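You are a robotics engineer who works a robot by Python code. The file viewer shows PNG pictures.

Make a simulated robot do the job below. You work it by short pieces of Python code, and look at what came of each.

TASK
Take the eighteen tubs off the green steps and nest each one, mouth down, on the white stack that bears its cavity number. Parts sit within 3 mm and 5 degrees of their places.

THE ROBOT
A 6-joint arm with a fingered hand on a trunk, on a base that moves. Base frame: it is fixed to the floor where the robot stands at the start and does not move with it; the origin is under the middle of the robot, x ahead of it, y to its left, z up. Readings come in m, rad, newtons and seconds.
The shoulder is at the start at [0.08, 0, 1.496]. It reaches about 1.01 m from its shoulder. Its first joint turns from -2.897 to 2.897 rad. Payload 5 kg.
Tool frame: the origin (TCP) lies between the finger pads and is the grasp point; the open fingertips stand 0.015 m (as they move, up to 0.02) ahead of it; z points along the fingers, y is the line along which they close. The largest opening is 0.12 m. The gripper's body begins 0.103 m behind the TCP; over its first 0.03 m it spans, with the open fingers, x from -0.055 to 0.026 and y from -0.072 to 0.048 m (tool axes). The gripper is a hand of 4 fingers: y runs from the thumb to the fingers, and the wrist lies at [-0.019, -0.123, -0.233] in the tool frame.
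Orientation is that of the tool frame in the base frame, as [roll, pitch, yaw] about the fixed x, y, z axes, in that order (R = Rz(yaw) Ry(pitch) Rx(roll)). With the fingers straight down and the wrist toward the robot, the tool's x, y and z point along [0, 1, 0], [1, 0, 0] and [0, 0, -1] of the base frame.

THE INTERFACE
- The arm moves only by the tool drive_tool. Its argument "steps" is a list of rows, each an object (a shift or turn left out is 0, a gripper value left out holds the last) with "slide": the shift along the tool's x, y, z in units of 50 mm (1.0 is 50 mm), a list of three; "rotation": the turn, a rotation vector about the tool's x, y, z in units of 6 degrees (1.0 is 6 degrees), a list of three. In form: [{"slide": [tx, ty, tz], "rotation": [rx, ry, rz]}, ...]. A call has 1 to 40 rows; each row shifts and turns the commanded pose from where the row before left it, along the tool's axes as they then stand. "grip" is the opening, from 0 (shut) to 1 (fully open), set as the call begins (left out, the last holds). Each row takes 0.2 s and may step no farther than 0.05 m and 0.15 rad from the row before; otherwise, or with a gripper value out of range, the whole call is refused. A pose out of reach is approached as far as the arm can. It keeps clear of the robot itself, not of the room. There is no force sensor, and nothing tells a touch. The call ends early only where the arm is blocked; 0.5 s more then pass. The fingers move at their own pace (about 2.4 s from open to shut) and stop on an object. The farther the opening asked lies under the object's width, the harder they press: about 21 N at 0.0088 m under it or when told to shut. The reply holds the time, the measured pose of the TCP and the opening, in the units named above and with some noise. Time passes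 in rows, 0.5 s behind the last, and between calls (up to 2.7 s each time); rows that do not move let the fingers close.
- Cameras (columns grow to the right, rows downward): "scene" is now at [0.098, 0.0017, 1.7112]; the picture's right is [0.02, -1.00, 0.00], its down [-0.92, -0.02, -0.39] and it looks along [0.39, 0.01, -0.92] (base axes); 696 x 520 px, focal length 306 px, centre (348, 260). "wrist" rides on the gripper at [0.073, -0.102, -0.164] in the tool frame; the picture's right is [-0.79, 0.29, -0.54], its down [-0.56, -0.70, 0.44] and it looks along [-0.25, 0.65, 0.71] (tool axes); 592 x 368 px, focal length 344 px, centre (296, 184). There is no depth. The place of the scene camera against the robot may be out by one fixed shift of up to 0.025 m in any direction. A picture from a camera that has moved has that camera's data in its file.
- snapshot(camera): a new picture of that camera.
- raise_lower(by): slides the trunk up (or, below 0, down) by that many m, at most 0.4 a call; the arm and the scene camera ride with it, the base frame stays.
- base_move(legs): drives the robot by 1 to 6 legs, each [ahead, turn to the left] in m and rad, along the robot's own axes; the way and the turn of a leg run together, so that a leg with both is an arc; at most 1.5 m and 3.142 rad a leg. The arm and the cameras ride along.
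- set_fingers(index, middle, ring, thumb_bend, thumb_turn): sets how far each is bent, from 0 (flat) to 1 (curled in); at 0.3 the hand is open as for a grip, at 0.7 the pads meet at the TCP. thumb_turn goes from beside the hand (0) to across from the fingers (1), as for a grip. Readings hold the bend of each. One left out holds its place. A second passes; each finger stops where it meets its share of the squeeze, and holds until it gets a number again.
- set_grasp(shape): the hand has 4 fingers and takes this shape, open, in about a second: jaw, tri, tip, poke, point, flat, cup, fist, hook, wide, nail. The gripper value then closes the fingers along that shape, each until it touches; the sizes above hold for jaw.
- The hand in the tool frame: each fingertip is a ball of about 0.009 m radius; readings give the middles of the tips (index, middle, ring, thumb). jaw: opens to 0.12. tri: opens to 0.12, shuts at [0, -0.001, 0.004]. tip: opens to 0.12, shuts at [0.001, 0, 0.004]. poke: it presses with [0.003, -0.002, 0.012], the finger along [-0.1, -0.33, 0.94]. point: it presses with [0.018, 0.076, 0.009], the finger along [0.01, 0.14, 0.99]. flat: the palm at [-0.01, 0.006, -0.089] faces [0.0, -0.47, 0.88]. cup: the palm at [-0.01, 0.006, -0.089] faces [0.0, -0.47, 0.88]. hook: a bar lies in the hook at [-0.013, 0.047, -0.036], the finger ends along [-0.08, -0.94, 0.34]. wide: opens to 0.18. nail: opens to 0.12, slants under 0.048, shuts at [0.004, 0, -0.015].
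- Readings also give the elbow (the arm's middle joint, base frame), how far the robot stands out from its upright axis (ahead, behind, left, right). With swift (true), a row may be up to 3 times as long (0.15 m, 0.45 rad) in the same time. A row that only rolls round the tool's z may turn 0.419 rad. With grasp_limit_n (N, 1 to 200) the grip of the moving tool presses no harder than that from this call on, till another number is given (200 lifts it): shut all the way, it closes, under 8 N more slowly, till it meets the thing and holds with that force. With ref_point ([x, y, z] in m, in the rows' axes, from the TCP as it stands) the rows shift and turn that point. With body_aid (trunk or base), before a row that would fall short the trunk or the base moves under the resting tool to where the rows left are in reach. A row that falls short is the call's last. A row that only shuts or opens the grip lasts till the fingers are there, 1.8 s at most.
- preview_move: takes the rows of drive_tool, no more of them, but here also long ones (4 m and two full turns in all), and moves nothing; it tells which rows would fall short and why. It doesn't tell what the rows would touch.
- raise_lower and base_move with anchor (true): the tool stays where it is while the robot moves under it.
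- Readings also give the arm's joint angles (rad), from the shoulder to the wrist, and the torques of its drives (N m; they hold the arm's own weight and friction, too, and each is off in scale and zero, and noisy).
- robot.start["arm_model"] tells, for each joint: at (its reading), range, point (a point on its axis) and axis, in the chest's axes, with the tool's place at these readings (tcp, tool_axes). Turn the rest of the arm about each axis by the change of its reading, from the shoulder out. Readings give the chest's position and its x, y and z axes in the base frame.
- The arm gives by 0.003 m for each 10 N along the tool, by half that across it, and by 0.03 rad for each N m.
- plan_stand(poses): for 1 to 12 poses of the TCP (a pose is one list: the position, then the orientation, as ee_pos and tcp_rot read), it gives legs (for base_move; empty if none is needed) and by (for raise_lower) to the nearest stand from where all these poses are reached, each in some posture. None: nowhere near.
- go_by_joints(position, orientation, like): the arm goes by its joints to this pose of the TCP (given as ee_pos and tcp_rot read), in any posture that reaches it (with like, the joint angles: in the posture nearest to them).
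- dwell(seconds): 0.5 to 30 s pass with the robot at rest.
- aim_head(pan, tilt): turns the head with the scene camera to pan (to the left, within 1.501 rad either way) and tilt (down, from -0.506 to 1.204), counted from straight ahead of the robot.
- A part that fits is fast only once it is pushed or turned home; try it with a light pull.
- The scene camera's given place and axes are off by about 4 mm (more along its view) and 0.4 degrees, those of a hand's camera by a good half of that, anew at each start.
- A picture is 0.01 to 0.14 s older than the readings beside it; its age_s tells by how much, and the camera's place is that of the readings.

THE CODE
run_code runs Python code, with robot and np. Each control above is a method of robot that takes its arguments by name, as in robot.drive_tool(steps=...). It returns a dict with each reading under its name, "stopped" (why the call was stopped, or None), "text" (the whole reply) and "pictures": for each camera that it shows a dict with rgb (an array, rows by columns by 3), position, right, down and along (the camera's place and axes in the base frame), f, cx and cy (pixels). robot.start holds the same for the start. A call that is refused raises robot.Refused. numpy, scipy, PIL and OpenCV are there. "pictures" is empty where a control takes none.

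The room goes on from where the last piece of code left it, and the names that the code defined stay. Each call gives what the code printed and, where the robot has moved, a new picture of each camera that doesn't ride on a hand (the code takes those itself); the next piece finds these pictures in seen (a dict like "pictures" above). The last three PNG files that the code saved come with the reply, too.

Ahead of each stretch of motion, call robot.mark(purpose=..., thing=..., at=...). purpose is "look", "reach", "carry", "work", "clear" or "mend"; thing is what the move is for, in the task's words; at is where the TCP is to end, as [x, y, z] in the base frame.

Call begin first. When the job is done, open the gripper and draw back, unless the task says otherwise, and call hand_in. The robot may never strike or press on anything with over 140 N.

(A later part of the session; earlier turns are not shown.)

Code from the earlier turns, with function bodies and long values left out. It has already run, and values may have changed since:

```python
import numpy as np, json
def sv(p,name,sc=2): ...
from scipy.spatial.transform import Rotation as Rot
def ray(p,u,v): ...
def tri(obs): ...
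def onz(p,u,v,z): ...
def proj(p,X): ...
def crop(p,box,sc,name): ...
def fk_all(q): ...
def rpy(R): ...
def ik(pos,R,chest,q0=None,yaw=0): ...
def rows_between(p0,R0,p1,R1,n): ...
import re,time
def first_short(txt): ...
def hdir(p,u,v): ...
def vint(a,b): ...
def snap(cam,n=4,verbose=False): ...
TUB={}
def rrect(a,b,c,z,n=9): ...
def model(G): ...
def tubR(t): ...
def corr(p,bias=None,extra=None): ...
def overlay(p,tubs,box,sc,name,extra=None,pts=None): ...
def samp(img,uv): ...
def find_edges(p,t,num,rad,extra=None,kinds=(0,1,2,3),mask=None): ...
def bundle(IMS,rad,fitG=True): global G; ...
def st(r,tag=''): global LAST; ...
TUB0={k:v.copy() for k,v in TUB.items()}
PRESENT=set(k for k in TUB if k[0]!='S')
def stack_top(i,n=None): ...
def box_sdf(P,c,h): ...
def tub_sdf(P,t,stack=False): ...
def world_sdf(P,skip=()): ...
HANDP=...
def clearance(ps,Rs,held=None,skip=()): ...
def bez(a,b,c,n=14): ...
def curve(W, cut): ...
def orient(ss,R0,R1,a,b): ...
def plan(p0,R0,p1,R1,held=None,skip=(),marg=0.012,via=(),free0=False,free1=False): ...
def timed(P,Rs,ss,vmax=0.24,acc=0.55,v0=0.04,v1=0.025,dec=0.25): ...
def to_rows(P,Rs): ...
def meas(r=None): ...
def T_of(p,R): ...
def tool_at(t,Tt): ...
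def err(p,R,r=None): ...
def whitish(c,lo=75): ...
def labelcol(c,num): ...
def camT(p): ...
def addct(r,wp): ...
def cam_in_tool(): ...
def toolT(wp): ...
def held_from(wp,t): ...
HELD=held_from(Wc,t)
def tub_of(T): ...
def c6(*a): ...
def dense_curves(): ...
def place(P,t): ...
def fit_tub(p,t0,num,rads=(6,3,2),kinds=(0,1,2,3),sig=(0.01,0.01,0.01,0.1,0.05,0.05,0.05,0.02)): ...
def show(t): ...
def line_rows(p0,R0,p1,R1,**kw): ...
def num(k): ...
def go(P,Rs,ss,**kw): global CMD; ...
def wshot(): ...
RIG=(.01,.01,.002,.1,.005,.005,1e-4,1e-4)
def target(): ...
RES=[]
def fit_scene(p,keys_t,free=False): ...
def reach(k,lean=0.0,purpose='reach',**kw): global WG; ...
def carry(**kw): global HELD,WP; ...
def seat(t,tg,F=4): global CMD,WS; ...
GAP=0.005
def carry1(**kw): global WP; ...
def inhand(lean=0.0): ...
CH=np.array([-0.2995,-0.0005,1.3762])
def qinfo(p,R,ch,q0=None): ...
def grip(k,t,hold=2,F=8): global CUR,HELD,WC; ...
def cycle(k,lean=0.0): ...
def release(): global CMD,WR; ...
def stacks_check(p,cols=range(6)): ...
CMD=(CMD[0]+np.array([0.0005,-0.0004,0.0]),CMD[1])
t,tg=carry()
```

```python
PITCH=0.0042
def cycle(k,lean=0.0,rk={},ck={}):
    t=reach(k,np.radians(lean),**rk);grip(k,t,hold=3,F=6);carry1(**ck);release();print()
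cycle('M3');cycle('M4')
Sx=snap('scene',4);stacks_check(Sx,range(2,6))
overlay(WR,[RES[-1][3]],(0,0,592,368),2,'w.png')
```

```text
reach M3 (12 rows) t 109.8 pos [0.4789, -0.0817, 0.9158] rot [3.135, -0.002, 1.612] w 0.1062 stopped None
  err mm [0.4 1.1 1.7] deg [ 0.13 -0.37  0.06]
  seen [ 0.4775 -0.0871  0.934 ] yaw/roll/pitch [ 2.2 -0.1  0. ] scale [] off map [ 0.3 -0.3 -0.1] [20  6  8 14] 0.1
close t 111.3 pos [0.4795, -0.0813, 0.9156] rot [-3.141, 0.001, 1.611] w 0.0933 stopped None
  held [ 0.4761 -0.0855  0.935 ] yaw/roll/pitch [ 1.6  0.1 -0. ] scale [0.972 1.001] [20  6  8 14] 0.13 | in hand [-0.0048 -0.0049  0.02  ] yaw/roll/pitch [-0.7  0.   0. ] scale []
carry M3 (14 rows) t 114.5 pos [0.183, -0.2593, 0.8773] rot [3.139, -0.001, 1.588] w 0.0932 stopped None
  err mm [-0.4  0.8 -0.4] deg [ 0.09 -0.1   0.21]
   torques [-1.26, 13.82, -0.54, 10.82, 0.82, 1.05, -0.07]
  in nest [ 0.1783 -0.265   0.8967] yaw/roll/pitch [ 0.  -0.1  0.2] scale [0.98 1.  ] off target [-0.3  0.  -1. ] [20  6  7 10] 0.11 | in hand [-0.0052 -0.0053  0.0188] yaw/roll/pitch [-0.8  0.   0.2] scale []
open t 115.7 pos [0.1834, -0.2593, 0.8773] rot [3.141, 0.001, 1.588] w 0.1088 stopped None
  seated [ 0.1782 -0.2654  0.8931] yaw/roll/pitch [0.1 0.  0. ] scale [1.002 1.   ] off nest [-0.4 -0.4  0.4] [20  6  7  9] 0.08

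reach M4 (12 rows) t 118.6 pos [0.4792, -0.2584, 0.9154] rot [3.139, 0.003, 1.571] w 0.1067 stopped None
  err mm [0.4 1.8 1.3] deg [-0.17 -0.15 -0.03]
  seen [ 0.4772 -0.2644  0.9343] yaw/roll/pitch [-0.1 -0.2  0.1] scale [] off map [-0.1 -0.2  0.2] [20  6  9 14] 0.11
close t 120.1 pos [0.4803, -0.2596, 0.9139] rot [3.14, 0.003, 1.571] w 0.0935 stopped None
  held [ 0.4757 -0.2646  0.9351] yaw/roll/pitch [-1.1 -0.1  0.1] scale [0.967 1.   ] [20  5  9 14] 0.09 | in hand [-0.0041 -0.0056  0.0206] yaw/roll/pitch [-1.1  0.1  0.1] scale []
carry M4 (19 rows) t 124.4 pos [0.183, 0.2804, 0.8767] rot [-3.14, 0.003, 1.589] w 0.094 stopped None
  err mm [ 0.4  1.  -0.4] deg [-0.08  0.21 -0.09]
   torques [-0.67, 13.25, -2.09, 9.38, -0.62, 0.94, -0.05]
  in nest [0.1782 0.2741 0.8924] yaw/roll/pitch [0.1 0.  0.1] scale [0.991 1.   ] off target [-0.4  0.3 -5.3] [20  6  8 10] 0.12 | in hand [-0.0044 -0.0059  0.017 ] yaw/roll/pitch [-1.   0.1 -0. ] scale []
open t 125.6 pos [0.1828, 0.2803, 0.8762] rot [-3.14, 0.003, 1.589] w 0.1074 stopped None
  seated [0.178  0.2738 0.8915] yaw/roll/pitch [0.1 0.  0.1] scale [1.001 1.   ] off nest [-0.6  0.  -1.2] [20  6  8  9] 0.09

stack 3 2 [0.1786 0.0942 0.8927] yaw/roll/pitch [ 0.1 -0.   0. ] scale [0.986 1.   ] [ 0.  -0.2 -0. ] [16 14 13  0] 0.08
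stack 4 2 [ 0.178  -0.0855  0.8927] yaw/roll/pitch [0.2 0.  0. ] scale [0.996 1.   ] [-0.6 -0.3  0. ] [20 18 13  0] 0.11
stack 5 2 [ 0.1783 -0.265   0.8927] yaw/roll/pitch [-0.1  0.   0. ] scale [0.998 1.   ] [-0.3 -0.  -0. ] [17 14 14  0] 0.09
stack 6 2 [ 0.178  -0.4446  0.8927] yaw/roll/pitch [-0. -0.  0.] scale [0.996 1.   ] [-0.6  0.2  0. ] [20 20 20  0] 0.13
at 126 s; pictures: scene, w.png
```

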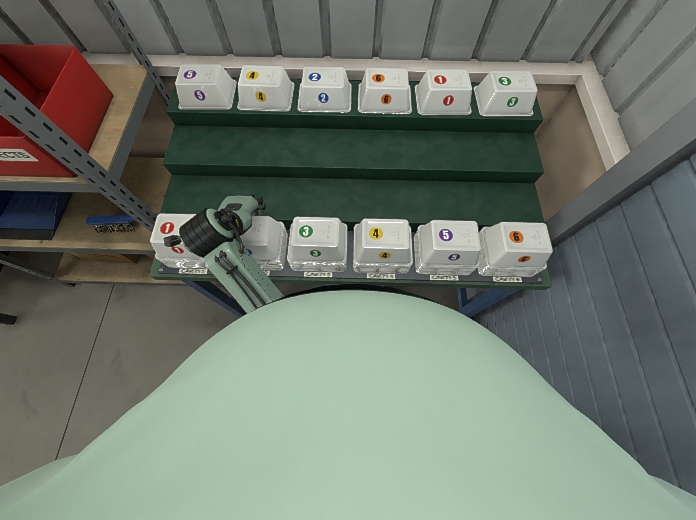

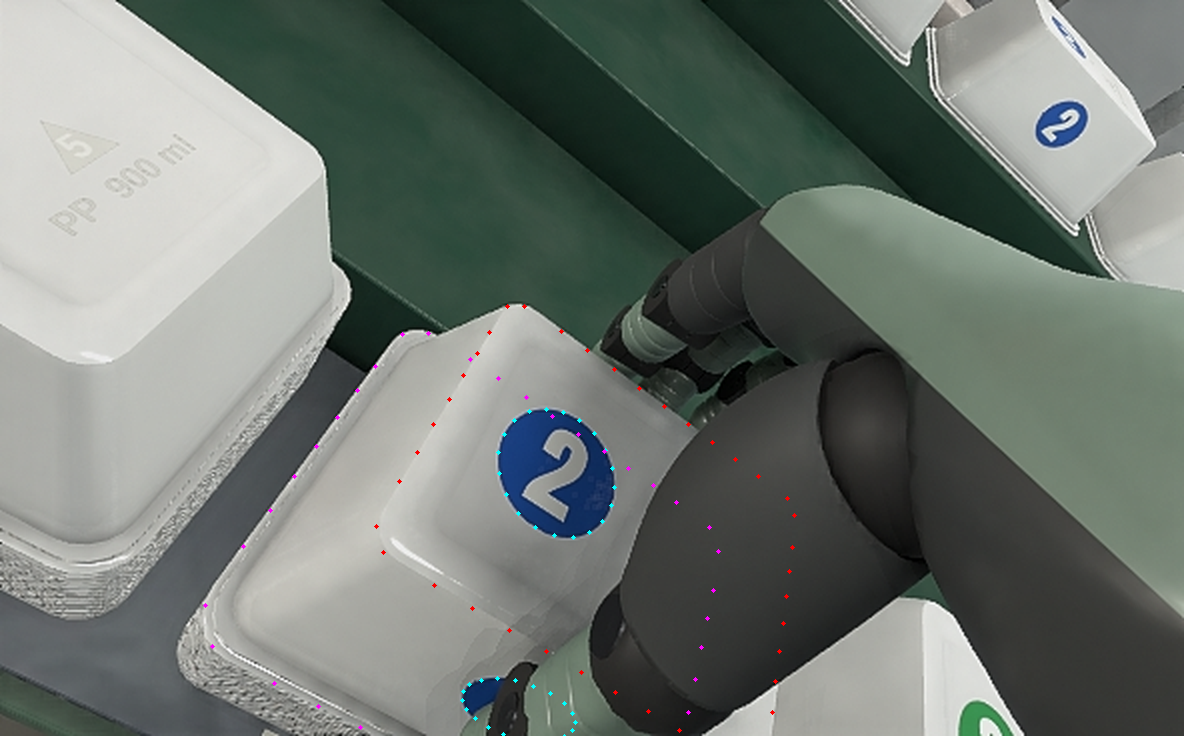

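```python
DEPTH=0.026
WOFF=np.array([-0.019,-0.123,-0.233]);A7=np.array([0,0.6017,0.7987])
L1=np.hypot(0.0386,0.407);L2=np.hypot(0.0386,0.3399);a1=np.arctan2(0.0386,0.407);a2=np.arctan2(0.0386,0.3399)
def fast(P,Rs,ch):
    # analytic elbow-down posture: q2,q4,|q6|, elbow place in the chest frame
    w=P+Rs@WOFF-ch-np.array([0.08,0,0]);r=np.hypot(w[:,0],w[:,1]);d=np.linalg.norm(w,axis=1)
    c=np.clip((d*d-L1*L1-L2*L2)/(2*L1*L2),-1,1);bend=np.arccos(c);q4=bend+a1+a2
    th=np.arctan2(r,-w[:,2])-np.arctan2(L2*np.sin(bend),L1+L2*np.cos(bend));q2=th-a1
    u=w[:,:2]/r[:,None];el=np.c_[0.08+u[:,0]*L1*np.sin(th),u[:,1]*L1*np.sin(th),-L1*np.cos(th)]
    fa=q2+q4;f=np.c_[u*np.sin(fa)[:,None],-np.cos(fa)];q6=np.arccos(np.clip((f*(Rs@A7)).sum(1),-1,1))
    return q2,q4,q6,el,d
p_,R_=meas();print(fast(p_[None],R_[None],CH),LAST['joint angles'],LAST['elbow'])
def margins(P,Rs,ch):
    q2,q4,q6,el,d=fast(P,Rs,ch)
    me=np.hypot(np.maximum(el[:,0]+0.06,0),np.maximum(np.abs(el[:,1])-0.03,0))-0.085
    return np.array([(2.566-q4.max())/0.08,(0.749-d.max())/0.015,(2.007-q6.max())/0.06,me.min()/0.015])
PATHS={}
t0=time.time()
for k in ['F%d'%i for i in range(6)]:
    c=num(k)-1;PRESENT.discard(k)
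    for L in (-30,-25,-20,-15,-10,0,10,15,20,25,30):
        H=inhand(np.radians(L));p,R=tool_at(TUB[k],H);tg=stack_top(c,3);tg[2]+=GAP;ps,Rp=tool_at(tg,H)
        P,ss=curve([p,p+[0,0,0.05],ps+[0,0,0.085],ps],[(0.03,0.07),(0.07,0.04)]);PATHS[k,L]=(P,orient(ss,R,Rp,0.02,0.05))
    PRESENT.add(k)
for bz in (1.376,1.41,1.44,1.47):
    for bx in (-0.2,-0.18,-0.16,-0.14,-0.12,-0.10,-0.08):
        row=[]
        for i in range(6):
            k='F%d'%i;m=[(margins(*PATHS[k,L],np.array([bx,0,bz])).min(),L) for L in (0,10,-10,15,-15,20,-20,25,-25,30,-30)]
            ok=[x for x in m if x[0]>=1];b=ok[0] if ok else max(m);row.append('%3d(%.1f)'%(b[1],b[0]))
        print(bz,bx,' '.join(row))
```

```text
(array([0.0739]), array([2.0198]), array([1.5841]), array([[ 0.1302,  0.0467, -0.403 ]]), array([0.4662])) [-0.745, 0.072, 0.0, 2.023, -0.412, -1.583, 0.614] [-0.1694, 0.0474, 0.9732]
1.376 -0.2  20(-0.4)  25(1.1)   0(1.9)   0(2.4)   0(1.9) -30(0.5)
1.376 -0.18  10(0.0)  30(1.0)   0(1.5)   0(1.9)   0(1.5) -30(0.9)
1.376 -0.16   0(-0.2)  25(0.8)   0(1.2)   0(1.5)   0(1.0) -30(0.3)
1.376 -0.14   0(0.3)  25(0.2)  10(0.8)   0(1.1)  10(2.3) -25(-0.3)
1.376 -0.12   0(-0.2)  20(-0.5)  10(0.5) -10(2.2)  10(1.7) -25(-0.8)
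1.376 -0.1   0(-0.7)  20(-0.8)  10(0.2) -10(1.8)  10(1.2) -25(-1.7)
1.376 -0.08   0(-1.2)  20(-1.5)  10(-0.1) -10(1.4)  10(0.6)  25(-2.7)
1.41 -0.2  30(-0.1)  30(1.3)   0(3.2)   0(3.6)   0(1.8) -30(-0.2)
1.41 -0.18  20(0.3)  30(1.1)   0(2.9)   0(3.1)   0(2.7) -30(0.8)
1.41 -0.16  10(0.5)  30(1.2)   0(2.7)   0(2.7)   0(2.3) -30(0.2)
1.41 -0.14  10(0.4)  30(0.8)   0(2.4)   0(2.3)   0(1.9) -30(-0.7)
1.41 -0.12   0(0.6)  30(0.1)   0(2.0)   0(1.8)   0(1.4) -30(-1.7)
1.41 -0.1   0(-0.0)  30(-0.7)   0(1.5)   0(1.4)  10(1.9) -30(-2.7)
1.41 -0.08   0(-1.2)  25(-1.6)   0(0.9) -10(2.7)  10(1.4)  25(-3.3)
1.44 -0.2  30(-0.8)  30(1.1)   0(2.9)   0(4.5)   0(1.2) -30(-0.9)
1.44 -0.18  30(0.3)  30(1.0)   0(2.6)   0(4.2)   0(2.3) -30(0.2)
1.44 -0.16  20(0.8)  30(0.7)   0(2.4)   0(3.8)   0(3.4) -30(-0.7)
1.44 -0.14  10(0.9)  30(0.1)   0(2.4)   0(3.4)   0(3.0) -30(-1.6)
1.44 -0.12  10(1.1)  30(-0.6)   0(2.5)   0(2.9)   0(2.6) -30(-2.6)
1.44 -0.1  10(0.0)  30(-1.2)   0(2.6)   0(2.5)   0(2.1) -30(-3.6)
1.44 -0.08  15(-0.9)  30(-1.9)   0(2.3)   0(2.0)   0(1.7)  25(-4.0)
1.47 -0.2  30(-1.6)  30(1.1)   0(2.7)   0(3.8) -10(1.5) -30(-1.6)
1.47 -0.18  30(-0.5)  30(0.8)   0(2.4)   0(5.0)   0(1.6) -30(-0.6)
1.47 -0.16  30(0.6)  30(0.2)   0(2.3)   0(4.9)   0(2.7) -30(-1.4)
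1.47 -0.14  20(1.1)  30(-0.5)   0(2.3)   0(4.5)   0(3.8) -30(-2.3)
1.47 -0.12  20(0.7)  30(-1.1)   0(2.4)   0(4.0)   0(3.7) -30(-3.2)
1.47 -0.1  20(0.1)  30(-1.7)   0(2.3)   0(3.6)   0(3.1) -30(-4.2)
1.47 -0.08  20(-1.0) -30(-2.2)   0(2.0)   0(3.1)   0(2.1)  25(-4.7)
at 126 s; pictures: none, as the robot has not moved
```

```python
bz=1.3762
for bx in (-0.18,-0.17,-0.16,-0.15,-0.14):
    ch=np.array([bx,0,bz])
    for L in (0,10,15):
        H=inhand(np.radians(L));p,R=tool_at(TUB['F0'],H);tg=stack_top(4,3);tg[2]+=GAP;ps,Rp=tool_at(tg,H);best=[]
        for vx in (0.3,0.33,0.36,0.39):
            for vy in (-0.1,-0.17):
                P,ss=curve([p,p+[0,0,0.05],np.array([vx,vy,0.975]),ps+[0,0,0.085],ps],[(0.03,0.07),(0.15,0.15),(0.07,0.04)]);m=margins(P,orient(ss,R,Rp,0.02,0.05),ch);best.append((m.min(),vx,vy,m))
        b=max(best,key=lambda x:x[0]);print(bx,'F0',L,b[1],b[2],b[3].round(1),'direct',margins(*PATHS['F0',L],ch).round(1))
    for L in (-10,-16,-20):
        p,R=tool_at(TUB['F5'],inhand(np.radians(L)));print(bx,'F5 pick',L,margins(p[None],R[None],ch).round(1))
for bx in (-0.26,-0.25,-0.24,-0.23,-0.22):
    ch=np.array([bx,0,bz])
    P,Rs=PATHS['F5',-15]
    print(bx,'F5 place',margins(P[-50:],Rs[-50:],ch).round(1),'F1',margins(*PATHS['F1',15],ch).round(1),'F2',margins(*PATHS['F2',0],ch).round(1),'F3',margins(*PATHS['F3',0],ch).round(1),'F4',margins(*PATHS['F4',0],ch).round(1),margins(*PATHS['F4',-10],ch).round(1))
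```

```text
-0.18 F0 0 0.3 -0.1 [ 1.8 -1.2  1.3  4. ] direct [ 1.4 -1.2  1.3  4. ]
-0.18 F0 10 0.3 -0.17 [3.7 0.1 0.1 4.9] direct [2.2 0.1 0.  4.9]
-0.18 F0 15 0.39 -0.17 [ 5.1  0.6 -0.3  5.3] direct [ 2.6  0.6 -0.5  5.3]
-0.18 F5 pick -10 [29.5 -0.8 19.4 28. ]
-0.18 F5 pick -16 [27.3  0.1 19.2 27.4]
-0.18 F5 pick -20 [25.3  0.6 18.6 26.7]
-0.17 F0 0 0.3 -0.1 [ 1.5 -0.7  1.1  3.8] direct [ 1.1 -0.7  1.1  3.8]
-0.17 F0 10 0.39 -0.17 [ 4.2  0.6 -0.1  4.7] direct [ 1.9  0.6 -0.2  4.7]
-0.17 F0 15 0.39 -0.17 [ 4.9  1.2 -0.6  5.1] direct [ 2.3  1.2 -0.7  5.1]
-0.17 F5 pick -10 [29.5 -0.3 19.4 27.9]
-0.17 F5 pick -16 [25.2  0.6 17.7 26.6]
-0.17 F5 pick -20 [23.9  1.1 17.6 26.1]
-0.16 F0 0 0.3 -0.1 [ 1.2 -0.2  0.9  3.7] direct [ 0.9 -0.2  0.9  3.7]
-0.16 F0 10 0.39 -0.17 [ 4.   1.2 -0.3  4.6] direct [ 1.6  1.2 -0.5  4.6]
-0.16 F0 15 0.39 -0.17 [ 4.7  1.7 -0.8  4.9] direct [ 2.1  1.7 -1.   4.9]
-0.16 F5 pick -10 [26.4  0.3 17.2 26.9]
-0.16 F5 pick -16 [23.9  1.1 16.8 26. ]
-0.16 F5 pick -20 [22.8  1.6 16.9 25.5]
-0.15 F0 0 0.3 -0.1 [0.9 0.3 0.7 3.6] direct [0.6 0.3 0.7 3.6]
-0.15 F0 10 0.39 -0.17 [ 3.8  1.7 -0.5  4.4] direct [ 1.4  1.7 -0.7  4.4]
-0.15 F0 15 0.39 -0.17 [ 4.5  2.3 -1.1  4.8] direct [ 1.8  2.3 -1.2  4.8]
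-0.15 F5 pick -10 [24.7  0.8 16.1 26.2]
-0.15 F5 pick -16 [22.8  1.7 16.  25.4]
-0.15 F5 pick -20 [21.8  2.2 16.2 24.9]
-0.14 F0 0 0.39 -0.17 [2.4 0.9 0.6 3.5] direct [0.3 0.9 0.5 3.5]
-0.14 F0 10 0.39 -0.17 [ 3.7  2.2 -0.8  4.3] direct [ 1.1  2.2 -1.   4.3]
-0.14 F0 15 0.39 -0.17 [ 4.4  2.8 -1.3  4.6] direct [ 1.5  2.8 -1.5  4.6]
-0.14 F5 pick -10 [23.5  1.3 15.2 25.7]
-0.14 F5 pick -16 [21.8  2.2 15.4 24.9]
-0.14 F5 pick -20 [21.   2.7 15.6 24.4]
-0.26 F5 place [ 1.8 24.   3.2  1.6] F1 [2.3 0.6 3.2 2. ] F2 [4.3 2.3 3.  5.4] F3 [10.   2.1  3.7 12. ] F4 [ 6.8 -1.1  3.2 11.2] [ 7.7 -0.   2.2 12.9]
-0.25 F5 place [ 1.5 24.4  3.1  1.1] F1 [2.  1.2 3.1 1.5] F2 [4.1 2.9 2.8 5.1] F3 [ 9.7  2.7  3.5 11.7] F4 [ 6.4 -0.5  3.  10.9] [ 7.3  0.6  1.9 12.5]
-0.24 F5 place [ 1.3 24.8  3.1  0.6] F1 [1.8 1.9 3.  1.1] F2 [3.8 3.6 2.6 4.8] F3 [ 9.4  3.4  3.3 11.3] F4 [ 6.1  0.1  2.8 10.5] [ 7.   1.2  1.7 12.2]
-0.23 F5 place [ 1.  25.2  3.   0.2] F1 [1.5 2.5 2.9 0.7] F2 [3.6 4.2 2.4 4.5] F3 [ 9.1  4.   3.  11. ] F4 [ 5.7  0.7  2.5 10.2] [ 6.7  1.8  1.4 11.9]
-0.22 F5 place [ 0.7 25.5  2.9 -0.2] F1 [1.3 3.1 2.7 0.4] F2 [3.4 4.8 2.3 4.2] F3 [ 8.9  4.6  2.8 10.7] F4 [5.4 1.3 2.3 9.9] [ 6.3  2.4  1.2 11.6]
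at 126 s; pictures: none, as the robot has not moved
```

```python
OPEN=0.96;HANDP[:4,1]=[0.066,0.0665,0.0675,-0.0665];HANDP[4:8,1]+=0.003;HANDP[8:10,1]-=0.002
def base_shift(dx):
    global CMD
    w0=wshot();r=robot.base_move(legs=[[dx,0.0]]);st(r,'base %.3f'%dx);w1=wshot()
    D=camT(w1)@np.linalg.inv(camT(w0));T=D@T_of(*CMD)
    print('  shift',(T[:3,3]-CMD[0]).round(4),np.degrees(Rot.from_matrix(D[:3,:3]).as_rotvec()).round(2),'chest',r['chest position'],r['robot x, y, heading'])
    CMD=(T[:3,3],T[:3,:3]);err(*CMD);assert r['stopped'] is None
    return w1
pg,Rg=tool_at(TUB['F0'],inhand());DX=0.159
pre=pg+np.array([-DX-0.012,0,0.068])
P,Rs,ss=plan(CMD[0],CMD[1],pre,Rg,free1=True)
robot.mark(purpose='reach',thing='tub 5 on the top green step',at=pg.tolist())
r,n=go(P,Rs,ss,grip=OPEN,grasp_limit_n=8);st(r,'pre');err(*CMD)
print('ride clearance',clearance([CMD[0]+[x,0,0] for x in np.linspace(0,DX,9)],[Rg]*9))
w1=base_shift(DX)
t,n,m=fit_tub(w1,TUB['F0'],5,sig=RIG);print(show(t[:4]),((t[:3]-TUB['F0'][:3])*1000).round(1),n,m)
overlay(w1,[TUB['F0'],TUB['F1']],(0,0,592,368),2,'w.png')
```

```text
pre t 128.2 pos [0.4579, 0.4564, 1.0248] rot [-3.138, 0.004, 1.605] w 0.1126 stopped None
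  err mm [ 0.4  1.3 -1.1] deg [-0.24  0.2   0.18]
ride clearance [0.0581 0.0437 0.0318 0.027  0.027  0.027  0.027  0.027  0.029 ]
base 0.159 t 129.5 pos [0.621, 0.4553, 1.0225] rot [-3.135, 0.002, 1.603] w 0.1126 stopped None
  shift [ 0.1645 -0.0018 -0.004 ] [ 0.17  0.14 -0.07] chest [-0.1341, -0.0009, 1.3769] [-0.1379, 0.0059, -0.003]
  err mm [-1.   2.   0.6] deg [-0.29  0.23  0.14]
[0.6267 0.4513 0.9838] yaw/roll/pitch [1.7] scale [] [-0.4  0.3 -0.1] [20 20 10 15] 0.1
at 130 s; pictures: scene, w.png
```

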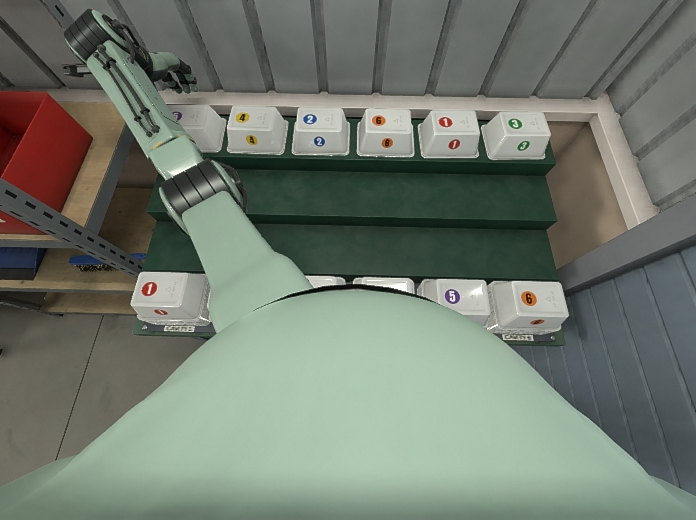

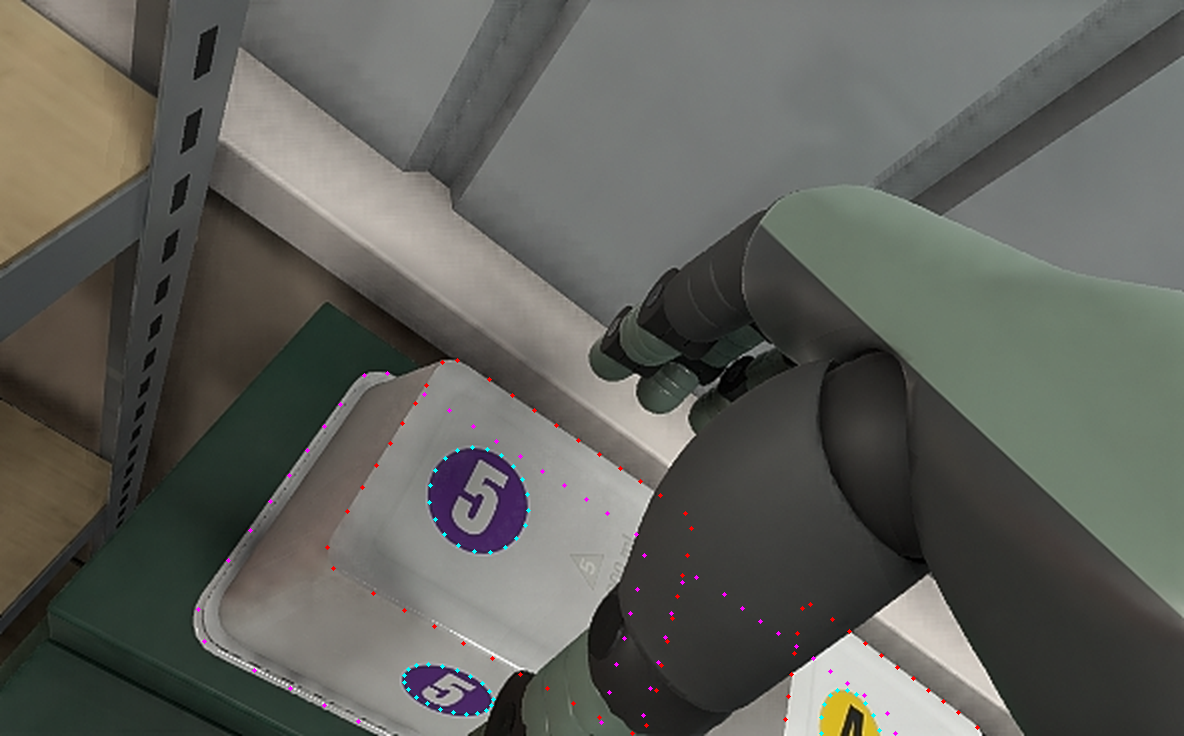

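```python
CMD=(pre+np.array([0.1605,0,0]),Rg.copy())
t=reach('F0',free0=True);grip('F0',t,hold=3,F=6.5);err(*CMD);print(LAST['chest position'],LAST['chest axes'],LAST['joint angles'])
CH=np.array(LAST['chest position'])
tg,(ps,Rp)=target();VIA=[[0.39,-0.17,0.975]]
P,Rs,ss=plan(CMD[0],CMD[1],ps,Rp,held=HELD,via=VIA);Pt,Rt=timed(P,Rs,ss);print(margins(P,Rs,CH),Pt,robot.preview_move(steps=to_rows(Pt,Rt))['text'])
P,Rs,ss=plan(CMD[0],CMD[1],ps,Rp,held=HELD);Pt,Rt=timed(P,Rs,ss);print(margins(P,Rs,CH),len(Pt),robot.preview_move(steps=to_rows(Pt,Rt))['text'])
```

```text
reach F0 (4 rows) t 130.8 pos [0.6275, 0.4545, 0.9578] rot [-3.14, 0.0, 1.603] w 0.1126 stopped None
  err mm [-1.  -0.6 -0.1] deg [-0.    0.09  0.07]
  seen [0.6276 0.4512 0.9851] yaw/roll/pitch [ 1.7 -0.1  0.1] scale [] off map [0.5 0.1 1.2] [20  6  3 14] 0.09
close t 132.4 pos [0.6276, 0.4546, 0.9576] rot [-3.14, 0.0, 1.603] w 0.0972 stopped None
  held [0.6279 0.451  0.985 ] yaw/roll/pitch [ 1.  -0.1 -0.1] scale [0.966 1.   ] [20  0  3 15] 0.07 | in hand [-0.0016 -0.0037  0.0272] yaw/roll/pitch [-0.9 -0.  -0.2] scale []
  err mm [-0.9 -0.5 -0.3] deg [-0.    0.09  0.07]
[-0.1382, 0.0002, 1.3764] [[1.0, -0.0016, 0.0], [0.0016, 1.0, -0.0002], [0.0, 0.0002, 1.0]] [-0.653, 1.037, 0.0, 0.613, -0.394, -1.133, 0.691]
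[ 2.2215  0.9607 -0.012   3.5057] [[ 0.6285  0.4551  0.9579]
 [ 0.6285  0.4551  0.9767]
 [ 0.6283  0.4546  1.0169]
 [ 0.6243  0.4441  1.0565]
 [ 0.6157  0.4217  1.075 ]
 [ 0.6014  0.3841  1.075 ]
 [ 0.5846  0.3401  1.0671]
 [ 0.5679  0.2962  1.0592]
 [ 0.5511  0.2523  1.0512]
 [ 0.5344  0.2083  1.0433]
 [ 0.5176  0.1644  1.0354]
 [ 0.5008  0.1204  1.0274]
 [ 0.4841  0.0765  1.0195]
 [ 0.4673  0.0326  1.0116]
 [ 0.4505 -0.0114  1.0036]
 [ 0.4331 -0.0551  0.9958]
 [ 0.4118 -0.0971  0.9887]
 [ 0.3854 -0.1363  0.9827]
 [ 0.3532 -0.1711  0.9781]
 [ 0.3153 -0.1998  0.9754]
 [ 0.2727 -0.221   0.9748]
 [ 0.229  -0.24    0.9738]
 [ 0.1959 -0.2544  0.9606]
 [ 0.1814 -0.2607  0.9339]
 [ 0.1801 -0.2613  0.9044]
 [ 0.1801 -0.2613  0.8847]
 [ 0.1801 -0.2613  0.8747]] every row is in reach
fingertips at the last pose, as now bent (base frame): [[0.24, -0.254, 0.871], [0.241, -0.276, 0.871], [0.24, -0.298, 0.876], [0.126, -0.264, 0.873]]
[-0.101   0.9607 -0.3879  3.5057] 26 would fall short: row 17 (row 17: joint 3 at its end (1 is at the shoulder); short by 0.035 m and 0.0 rad; another posture of the arm reaches the last pose; with body_aid the robot looks for a place from which the rows are in reach)
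fingertips at the last pose, as now bent (base frame): [[0.24, -0.254, 0.871], [0.241, -0.276, 0.871], [0.24, -0.298, 0.876], [0.126, -0.264, 0.873]]
at 132 s; pictures: scene
```

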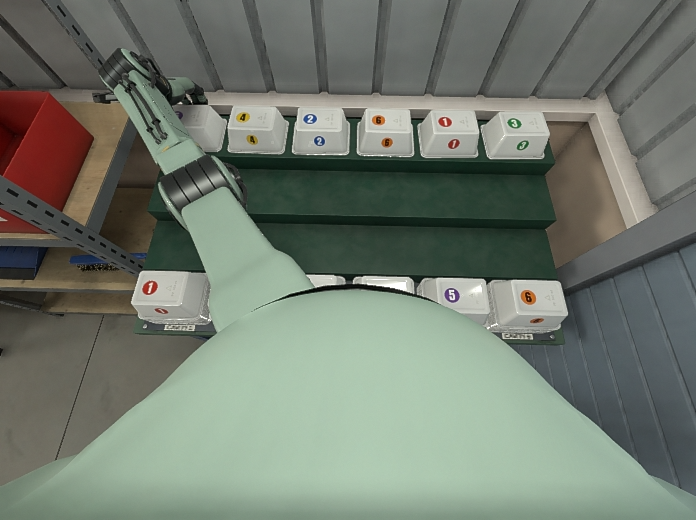

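```python
CMD=(CMD[0]+np.array([-0.0008,-0.0005,0]),Rot.from_euler('z',0.0013).as_matrix()@CMD[1])
def arm_clear(P,Rs,ch):
    q2,q4,q6,el,d=fast(P,Rs,ch);E=el+ch;W=P+Rs@WOFF
    ce=world_sdf(E);cf=np.min([world_sdf(E+(W-E)*s) for s in (0.25,0.5,0.75,1.0)],0)
    i=np.argmin(ce);return 'elbow axis to things %.3f at %s, forearm axis %.3f'%(ce.min(),E[i].round(3),cf.min())
for VIA in ([[0.39,-0.17,0.96]],[[0.49,0.32,0.99],[0.37,-0.16,0.96]],[[0.5,0.34,0.99],[0.33,-0.13,0.96]]):
    P,Rs,ss=plan(CMD[0],CMD[1],ps,Rp,held=HELD,via=VIA);Pt,Rt=timed(P,Rs,ss)
    print(margins(P,Rs,CH).round(1),len(Pt),round(ss[-1],3),round(P[:,2].max(),3),arm_clear(P,Rs,CH),robot.preview_move(steps=to_rows(Pt,Rt))['text'][:60])
print(np.c_[Pt,fast(Pt,Rt,CH)[3]+CH].round(3))
crop(seen['scene'],(120,120,330,320),7,'a.png')
```

```text
[2.3 1.  0.1 3.5] 28 1.085 1.095 elbow axis to things 0.114 at [ 0.084 -0.011  0.993], forearm axis 0.150 every row is in reach
fingertips at the last pose, as now be
Traceback (most recent call last):
  File "code49", line 8, in <module>
    P,Rs,ss=plan(CMD[0],CMD[1],ps,Rp,held=HELD,via=VIA);Pt,Rt=timed(P,Rs,ss)
            ~~~~^^^^^^^^^^^^^^^^^^^^^^^^^^^^^^^^^^^^^^^
  File "code14", line 71, in plan
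    raise RuntimeError('no path')
RuntimeError: no path
at 132 s; pictures: scene
```

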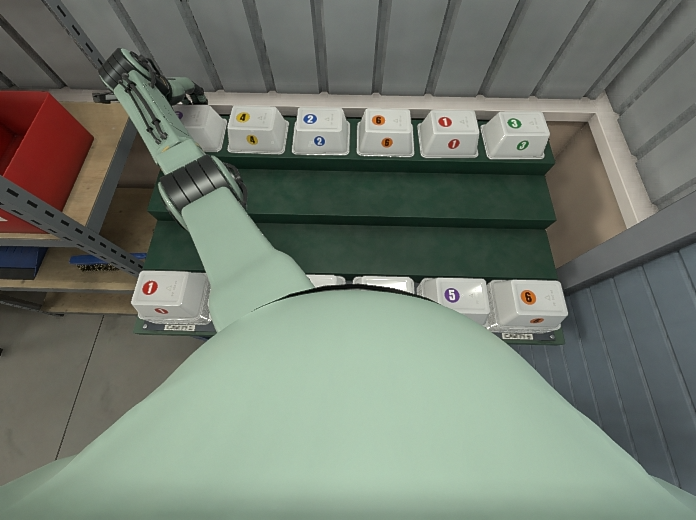

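```python
for VIA in ([[0.39,-0.17,0.975]],[[0.47,0.42,0.99],[0.37,-0.17,0.96]],[[0.48,0.40,1.0],[0.37,-0.17,0.96]],[[0.49,0.33,1.025],[0.37,-0.17,0.96]],[[0.49,0.33,1.025],[0.35,-0.2,0.955]]):
    try: P,Rs,ss=plan(CMD[0],CMD[1],ps,Rp,held=HELD,via=VIA)
    except RuntimeError: print('none');continue
    Pt,Rt=timed(P,Rs,ss)
    print(VIA,margins(P,Rs,CH).round(1),len(Pt),round(ss[-1],3),round(P[:,2].max(),3),arm_clear(P,Rs,CH),robot.preview_move(steps=to_rows(Pt,Rt))['text'][:22])
print(np.c_[Pt,fast(Pt,Rt,CH)[3]+CH,fast(Pt,Rt,CH)[2]].round(3))
crop(seen['scene'],(120,120,330,320),7,'a.png')
```

```text
[[0.39, -0.17, 0.975]] [ 2.2  1.  -0.   3.5] 27 1.065 1.077 elbow axis to things 0.113 at [ 0.084 -0.016  0.994], forearm axis 0.153 every row is in reach

[[0.47, 0.42, 0.99], [0.37, -0.17, 0.96]] [2.2 1.  0.1 3.5] 28 1.069 1.031 elbow axis to things 0.118 at [0.071 0.061 0.994], forearm axis 0.148 every row is in reach

none
[[0.49, 0.33, 1.025], [0.37, -0.17, 0.96]] [2.2 1.  0.1 3.5] 27 1.056 1.062 elbow axis to things 0.114 at [0.082 0.04  0.994], forearm axis 0.149 every row is in reach

[[0.49, 0.33, 1.025], [0.35, -0.2, 0.955]] [2.4 1.  0.1 3.5] 27 1.059 1.062 elbow axis to things 0.114 at [0.082 0.043 0.995], forearm axis 0.150 every row is in reach

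[[ 0.628  0.455  0.958  0.234  0.224  1.198  1.145]
 [ 0.628  0.455  0.977  0.234  0.224  1.198  1.195]
 [ 0.627  0.454  1.017  0.236  0.225  1.202  1.294]
 [ 0.617  0.445  1.051  0.233  0.222  1.194  1.41 ]
 [ 0.598  0.428  1.062  0.223  0.213  1.169  1.515]
 [ 0.567  0.4    1.055  0.202  0.195  1.129  1.611]
 [ 0.535  0.367  1.042  0.179  0.173  1.092  1.685]
 [ 0.508  0.328  1.031  0.158  0.149  1.063  1.739]
 [ 0.487  0.287  1.022  0.139  0.123  1.04   1.778]
 [ 0.469  0.243  1.014  0.121  0.097  1.022  1.803]
 [ 0.455  0.197  1.008  0.104  0.073  1.008  1.817]
 [ 0.443  0.151  1.001  0.087  0.05   0.998  1.823]
 [ 0.431  0.105  0.995  0.07   0.029  0.989  1.822]
 [ 0.419  0.059  0.989  0.053  0.012  0.983  1.816]
 [ 0.406  0.013  0.983  0.038 -0.002  0.979  1.807]
 [ 0.394 -0.033  0.977  0.026 -0.014  0.977  1.8  ]
 [ 0.382 -0.078  0.971  0.017 -0.024  0.975  1.796]
 [ 0.365 -0.123  0.966  0.011 -0.033  0.975  1.802]
 [ 0.343 -0.165  0.963  0.004 -0.041  0.974  1.821]
 [ 0.312 -0.202  0.962 -0.004 -0.048  0.974  1.856]
 [ 0.274 -0.227  0.964 -0.015 -0.051  0.973  1.91 ]
 [ 0.23  -0.243  0.968 -0.027 -0.05   0.972  1.978]
 [ 0.196 -0.255  0.959 -0.038 -0.042  0.97   1.998]
 [ 0.182 -0.261  0.934 -0.048 -0.025  0.969  1.952]
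 [ 0.18  -0.261  0.905 -0.055 -0.008  0.968  1.874]
 [ 0.18  -0.261  0.885 -0.059  0.002  0.968  1.82 ]
 [ 0.18  -0.261  0.875 -0.061  0.006  0.968  1.794]]
at 132 s; pictures: scene, a.png
```

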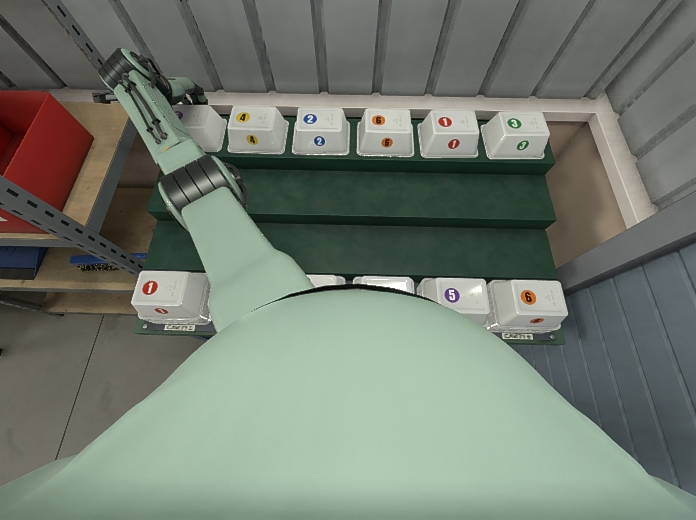

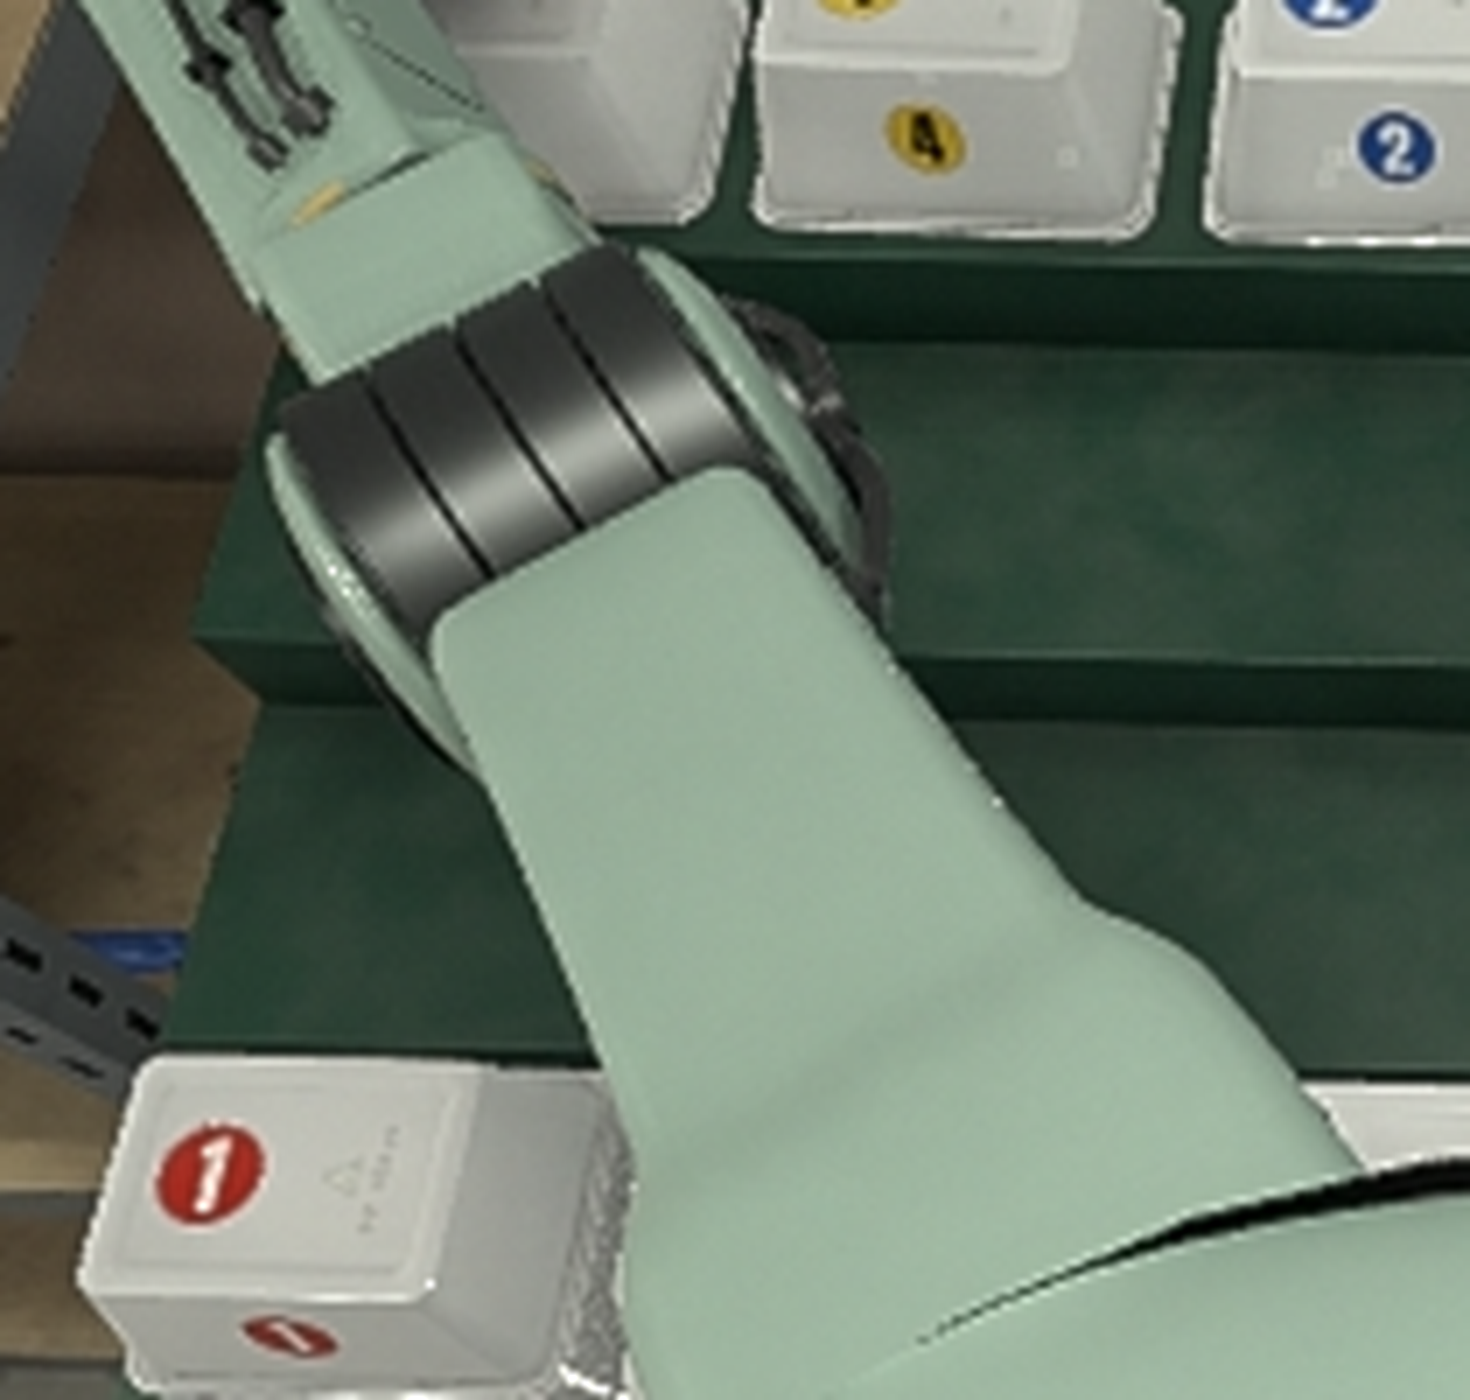

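```python
t,tg=carry(via=[[0.49,0.33,1.025],[0.35,-0.2,0.955]]);seat(t,tg,F=6.5);release()
overlay(WR,[RES[-1][3]],(0,0,592,368),2,'w.png')
```

```text
carry F0 (25 rows) t 137.8 pos [0.1823, -0.2625, 0.9084] rot [-3.136, -0.003, 1.593] w 0.0923 stopped None
  err mm [ 2.2 -1.2  1.5] deg [0.14 0.14 0.34]
  over stack [ 0.1811 -0.2658  0.9347] yaw/roll/pitch [-0.4  0.   1.2] scale [0.95 1.  ] off target [ 2.5 -0.8 32.8] [20  7  7 10] 0.11 | in hand [-0.0014 -0.0038  0.0269] yaw/roll/pitch [-1.6 -0.2  0.8] scale []
seat (4 rows) t 139.1 pos [0.181, -0.2607, 0.8757] rot [-3.136, -0.001, 1.593] w 0.0894 stopped None
  err mm [ 2.8 -0.2  2.6] deg [0.03 0.14 0.34]
  in nest [ 0.1797 -0.2656  0.9015] yaw/roll/pitch [-0.2 -0.   0.2] scale [0.976 1.   ] off target [ 1.1 -0.6 -0.4] [20  5  6 11] 0.09
open t 140.4 pos [0.181, -0.2609, 0.8755] rot [-3.136, -0.001, 1.593] w 0.1136 stopped None
  seated [ 0.1797 -0.2662  0.8971] yaw/roll/pitch [-0.2  0.   0. ] scale [1. 1.] off nest [ 1.1 -1.2  0.2] [20  7  7 10] 0.1
at 140 s; pictures: scene, w.png
```

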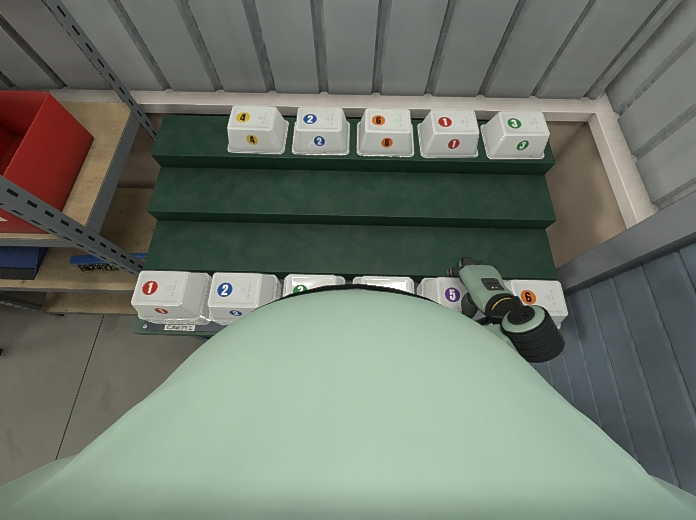

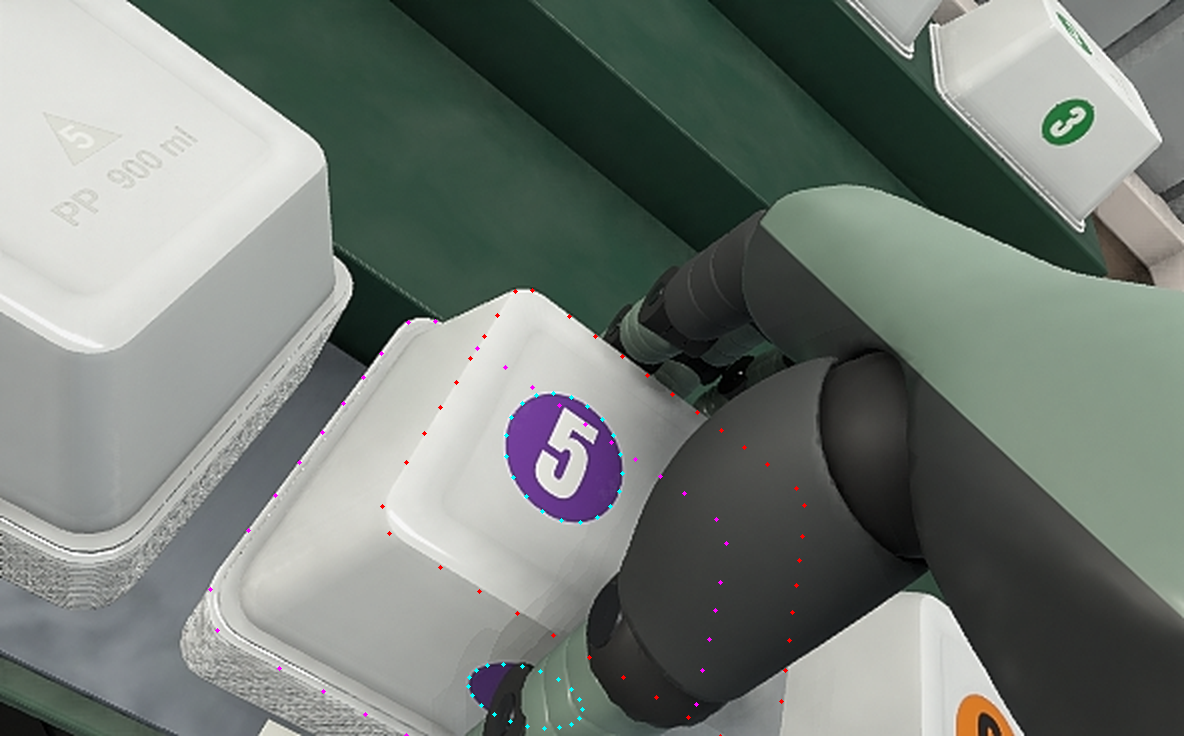

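```python
CMD=(CMD[0]+np.array([0.0022,-0.0004,0.002]),Rot.from_rotvec([-0.001,0.0022,0.003]).as_matrix()@CMD[1])
pg,Rg=tool_at(TUB['F5'],inhand(np.radians(-18)));P,Rs,ss=plan(CMD[0],CMD[1],pg,Rg);print(margins(P,Rs,CH),arm_clear(P,Rs,CH))
t=reach('F5',np.radians(-18));grip('F5',t,hold=3,F=6.5);err(*CMD)
tg,(ps,Rp)=target();DX=-0.102;pre=ps+np.array([-DX+0.004,0,0.08])
P,Rs,ss=plan(CMD[0],CMD[1],pre,Rp,held=HELD,free1=True);Pt,Rt=timed(P,Rs,ss)
print(margins(P,Rs,CH),arm_clear(P,Rs,CH),robot.preview_move(steps=to_rows(Pt,Rt))['text'][:200]);print(np.c_[Pt,clearance(Pt,Rt,HELD)].round(3))
print('ride',clearance([pre+[x,0,0] for x in np.linspace(0,DX,7)],[Rp]*7,HELD))
print(robot.preview_move(steps=to_rows(Pt,Rt)+line_rows(pre,Rp,pre+[-0.004,0,-0.08],Rp))['text'][:200])
overlay(WC,[np.r_[tub_of(toolT(WC)@HELD),0.965,1]],(0,0,592,368),2,'w.png')
```

```text
[3.2112 2.5396 1.0149 3.5158] elbow axis to things 0.135 at [ 0.069 -0.132  1.011], forearm axis 0.166
reach F5 (16 rows) t 144.0 pos [0.6287, -0.4396, 0.9532] rot [3.141, 0.316, 1.609] w 0.1126 stopped None
  err mm [ 0.2 -0.6 -1.8] deg [-0.1  -0.04 -0.14]
  seen [ 0.6264 -0.4479  0.9843] yaw/roll/pitch [ 2.2 -0.1 -0.1] scale [] off map [-1.  -0.8  0.5] [13  0  3 15] 0.16
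close t 145.6 pos [0.628, -0.4397, 0.9547] rot [3.141, 0.316, 1.609] w 0.0955 stopped None
  held [ 0.6253 -0.4477  0.9842] yaw/roll/pitch [ 2.3 -0.1 -0.1] scale [0.963 1.   ] [14  0  4 15] 0.11 | in hand [-0.0031 -0.0165  0.0268] yaw/roll/pitch [ 0.2 18.  -0.1] scale []
  err mm [-0.5 -0.7 -0.3] deg [-0.1  -0.04 -0.14]
[1.4737 2.5396 2.455  3.8432] elbow axis to things 0.113 at [ 0.086 -0.037  0.996], forearm axis 0.152 every row is in reach
fingertips at the last pose, as now bent (base frame): [[0.345, 0.107, 0.943], [0.344, 0.086, 0.95], [0.342, 0.067, 0.961], [0.23, 0.1, 0.947]]
[[ 0.628 -0.439  0.955  0.002]
 [ 0.628 -0.439  0.974  0.021]
 [ 0.628 -0.438  1.013  0.038]
 [ 0.621 -0.428  1.048  0.04 ]
 [ 0.608 -0.406  1.063  0.044]
 [ 0.585 -0.371  1.059  0.04 ]
 [ 0.561 -0.331  1.05   0.031]
 [ 0.536 -0.292  1.041  0.022]
 [ 0.511 -0.253  1.032  0.018]
 [ 0.486 -0.214  1.023  0.035]
 [ 0.462 -0.174  1.015  0.057]
 [ 0.437 -0.135  1.006  0.077]
 [ 0.412 -0.096  0.997  0.092]
 [ 0.388 -0.057  0.988  0.085]
 [ 0.363 -0.018  0.979  0.076]
 [ 0.339  0.021  0.97   0.064]
 [ 0.318  0.053  0.962  0.045]
 [ 0.303  0.078  0.957  0.032]
 [ 0.293  0.094  0.953  0.025]
 [ 0.288  0.102  0.951  0.023]]
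ride [0.0227 0.0227 0.0227 0.0227 0.0227 0.0227 0.0247]
every row is in reach
fingertips at the last pose, as now bent (base frame): [[0.341, 0.107, 0.863], [0.34, 0.086, 0.87], [0.338, 0.067, 0.881], [0.226, 0.1, 0.867]]
at 146 s; pictures: scene, w.png
```

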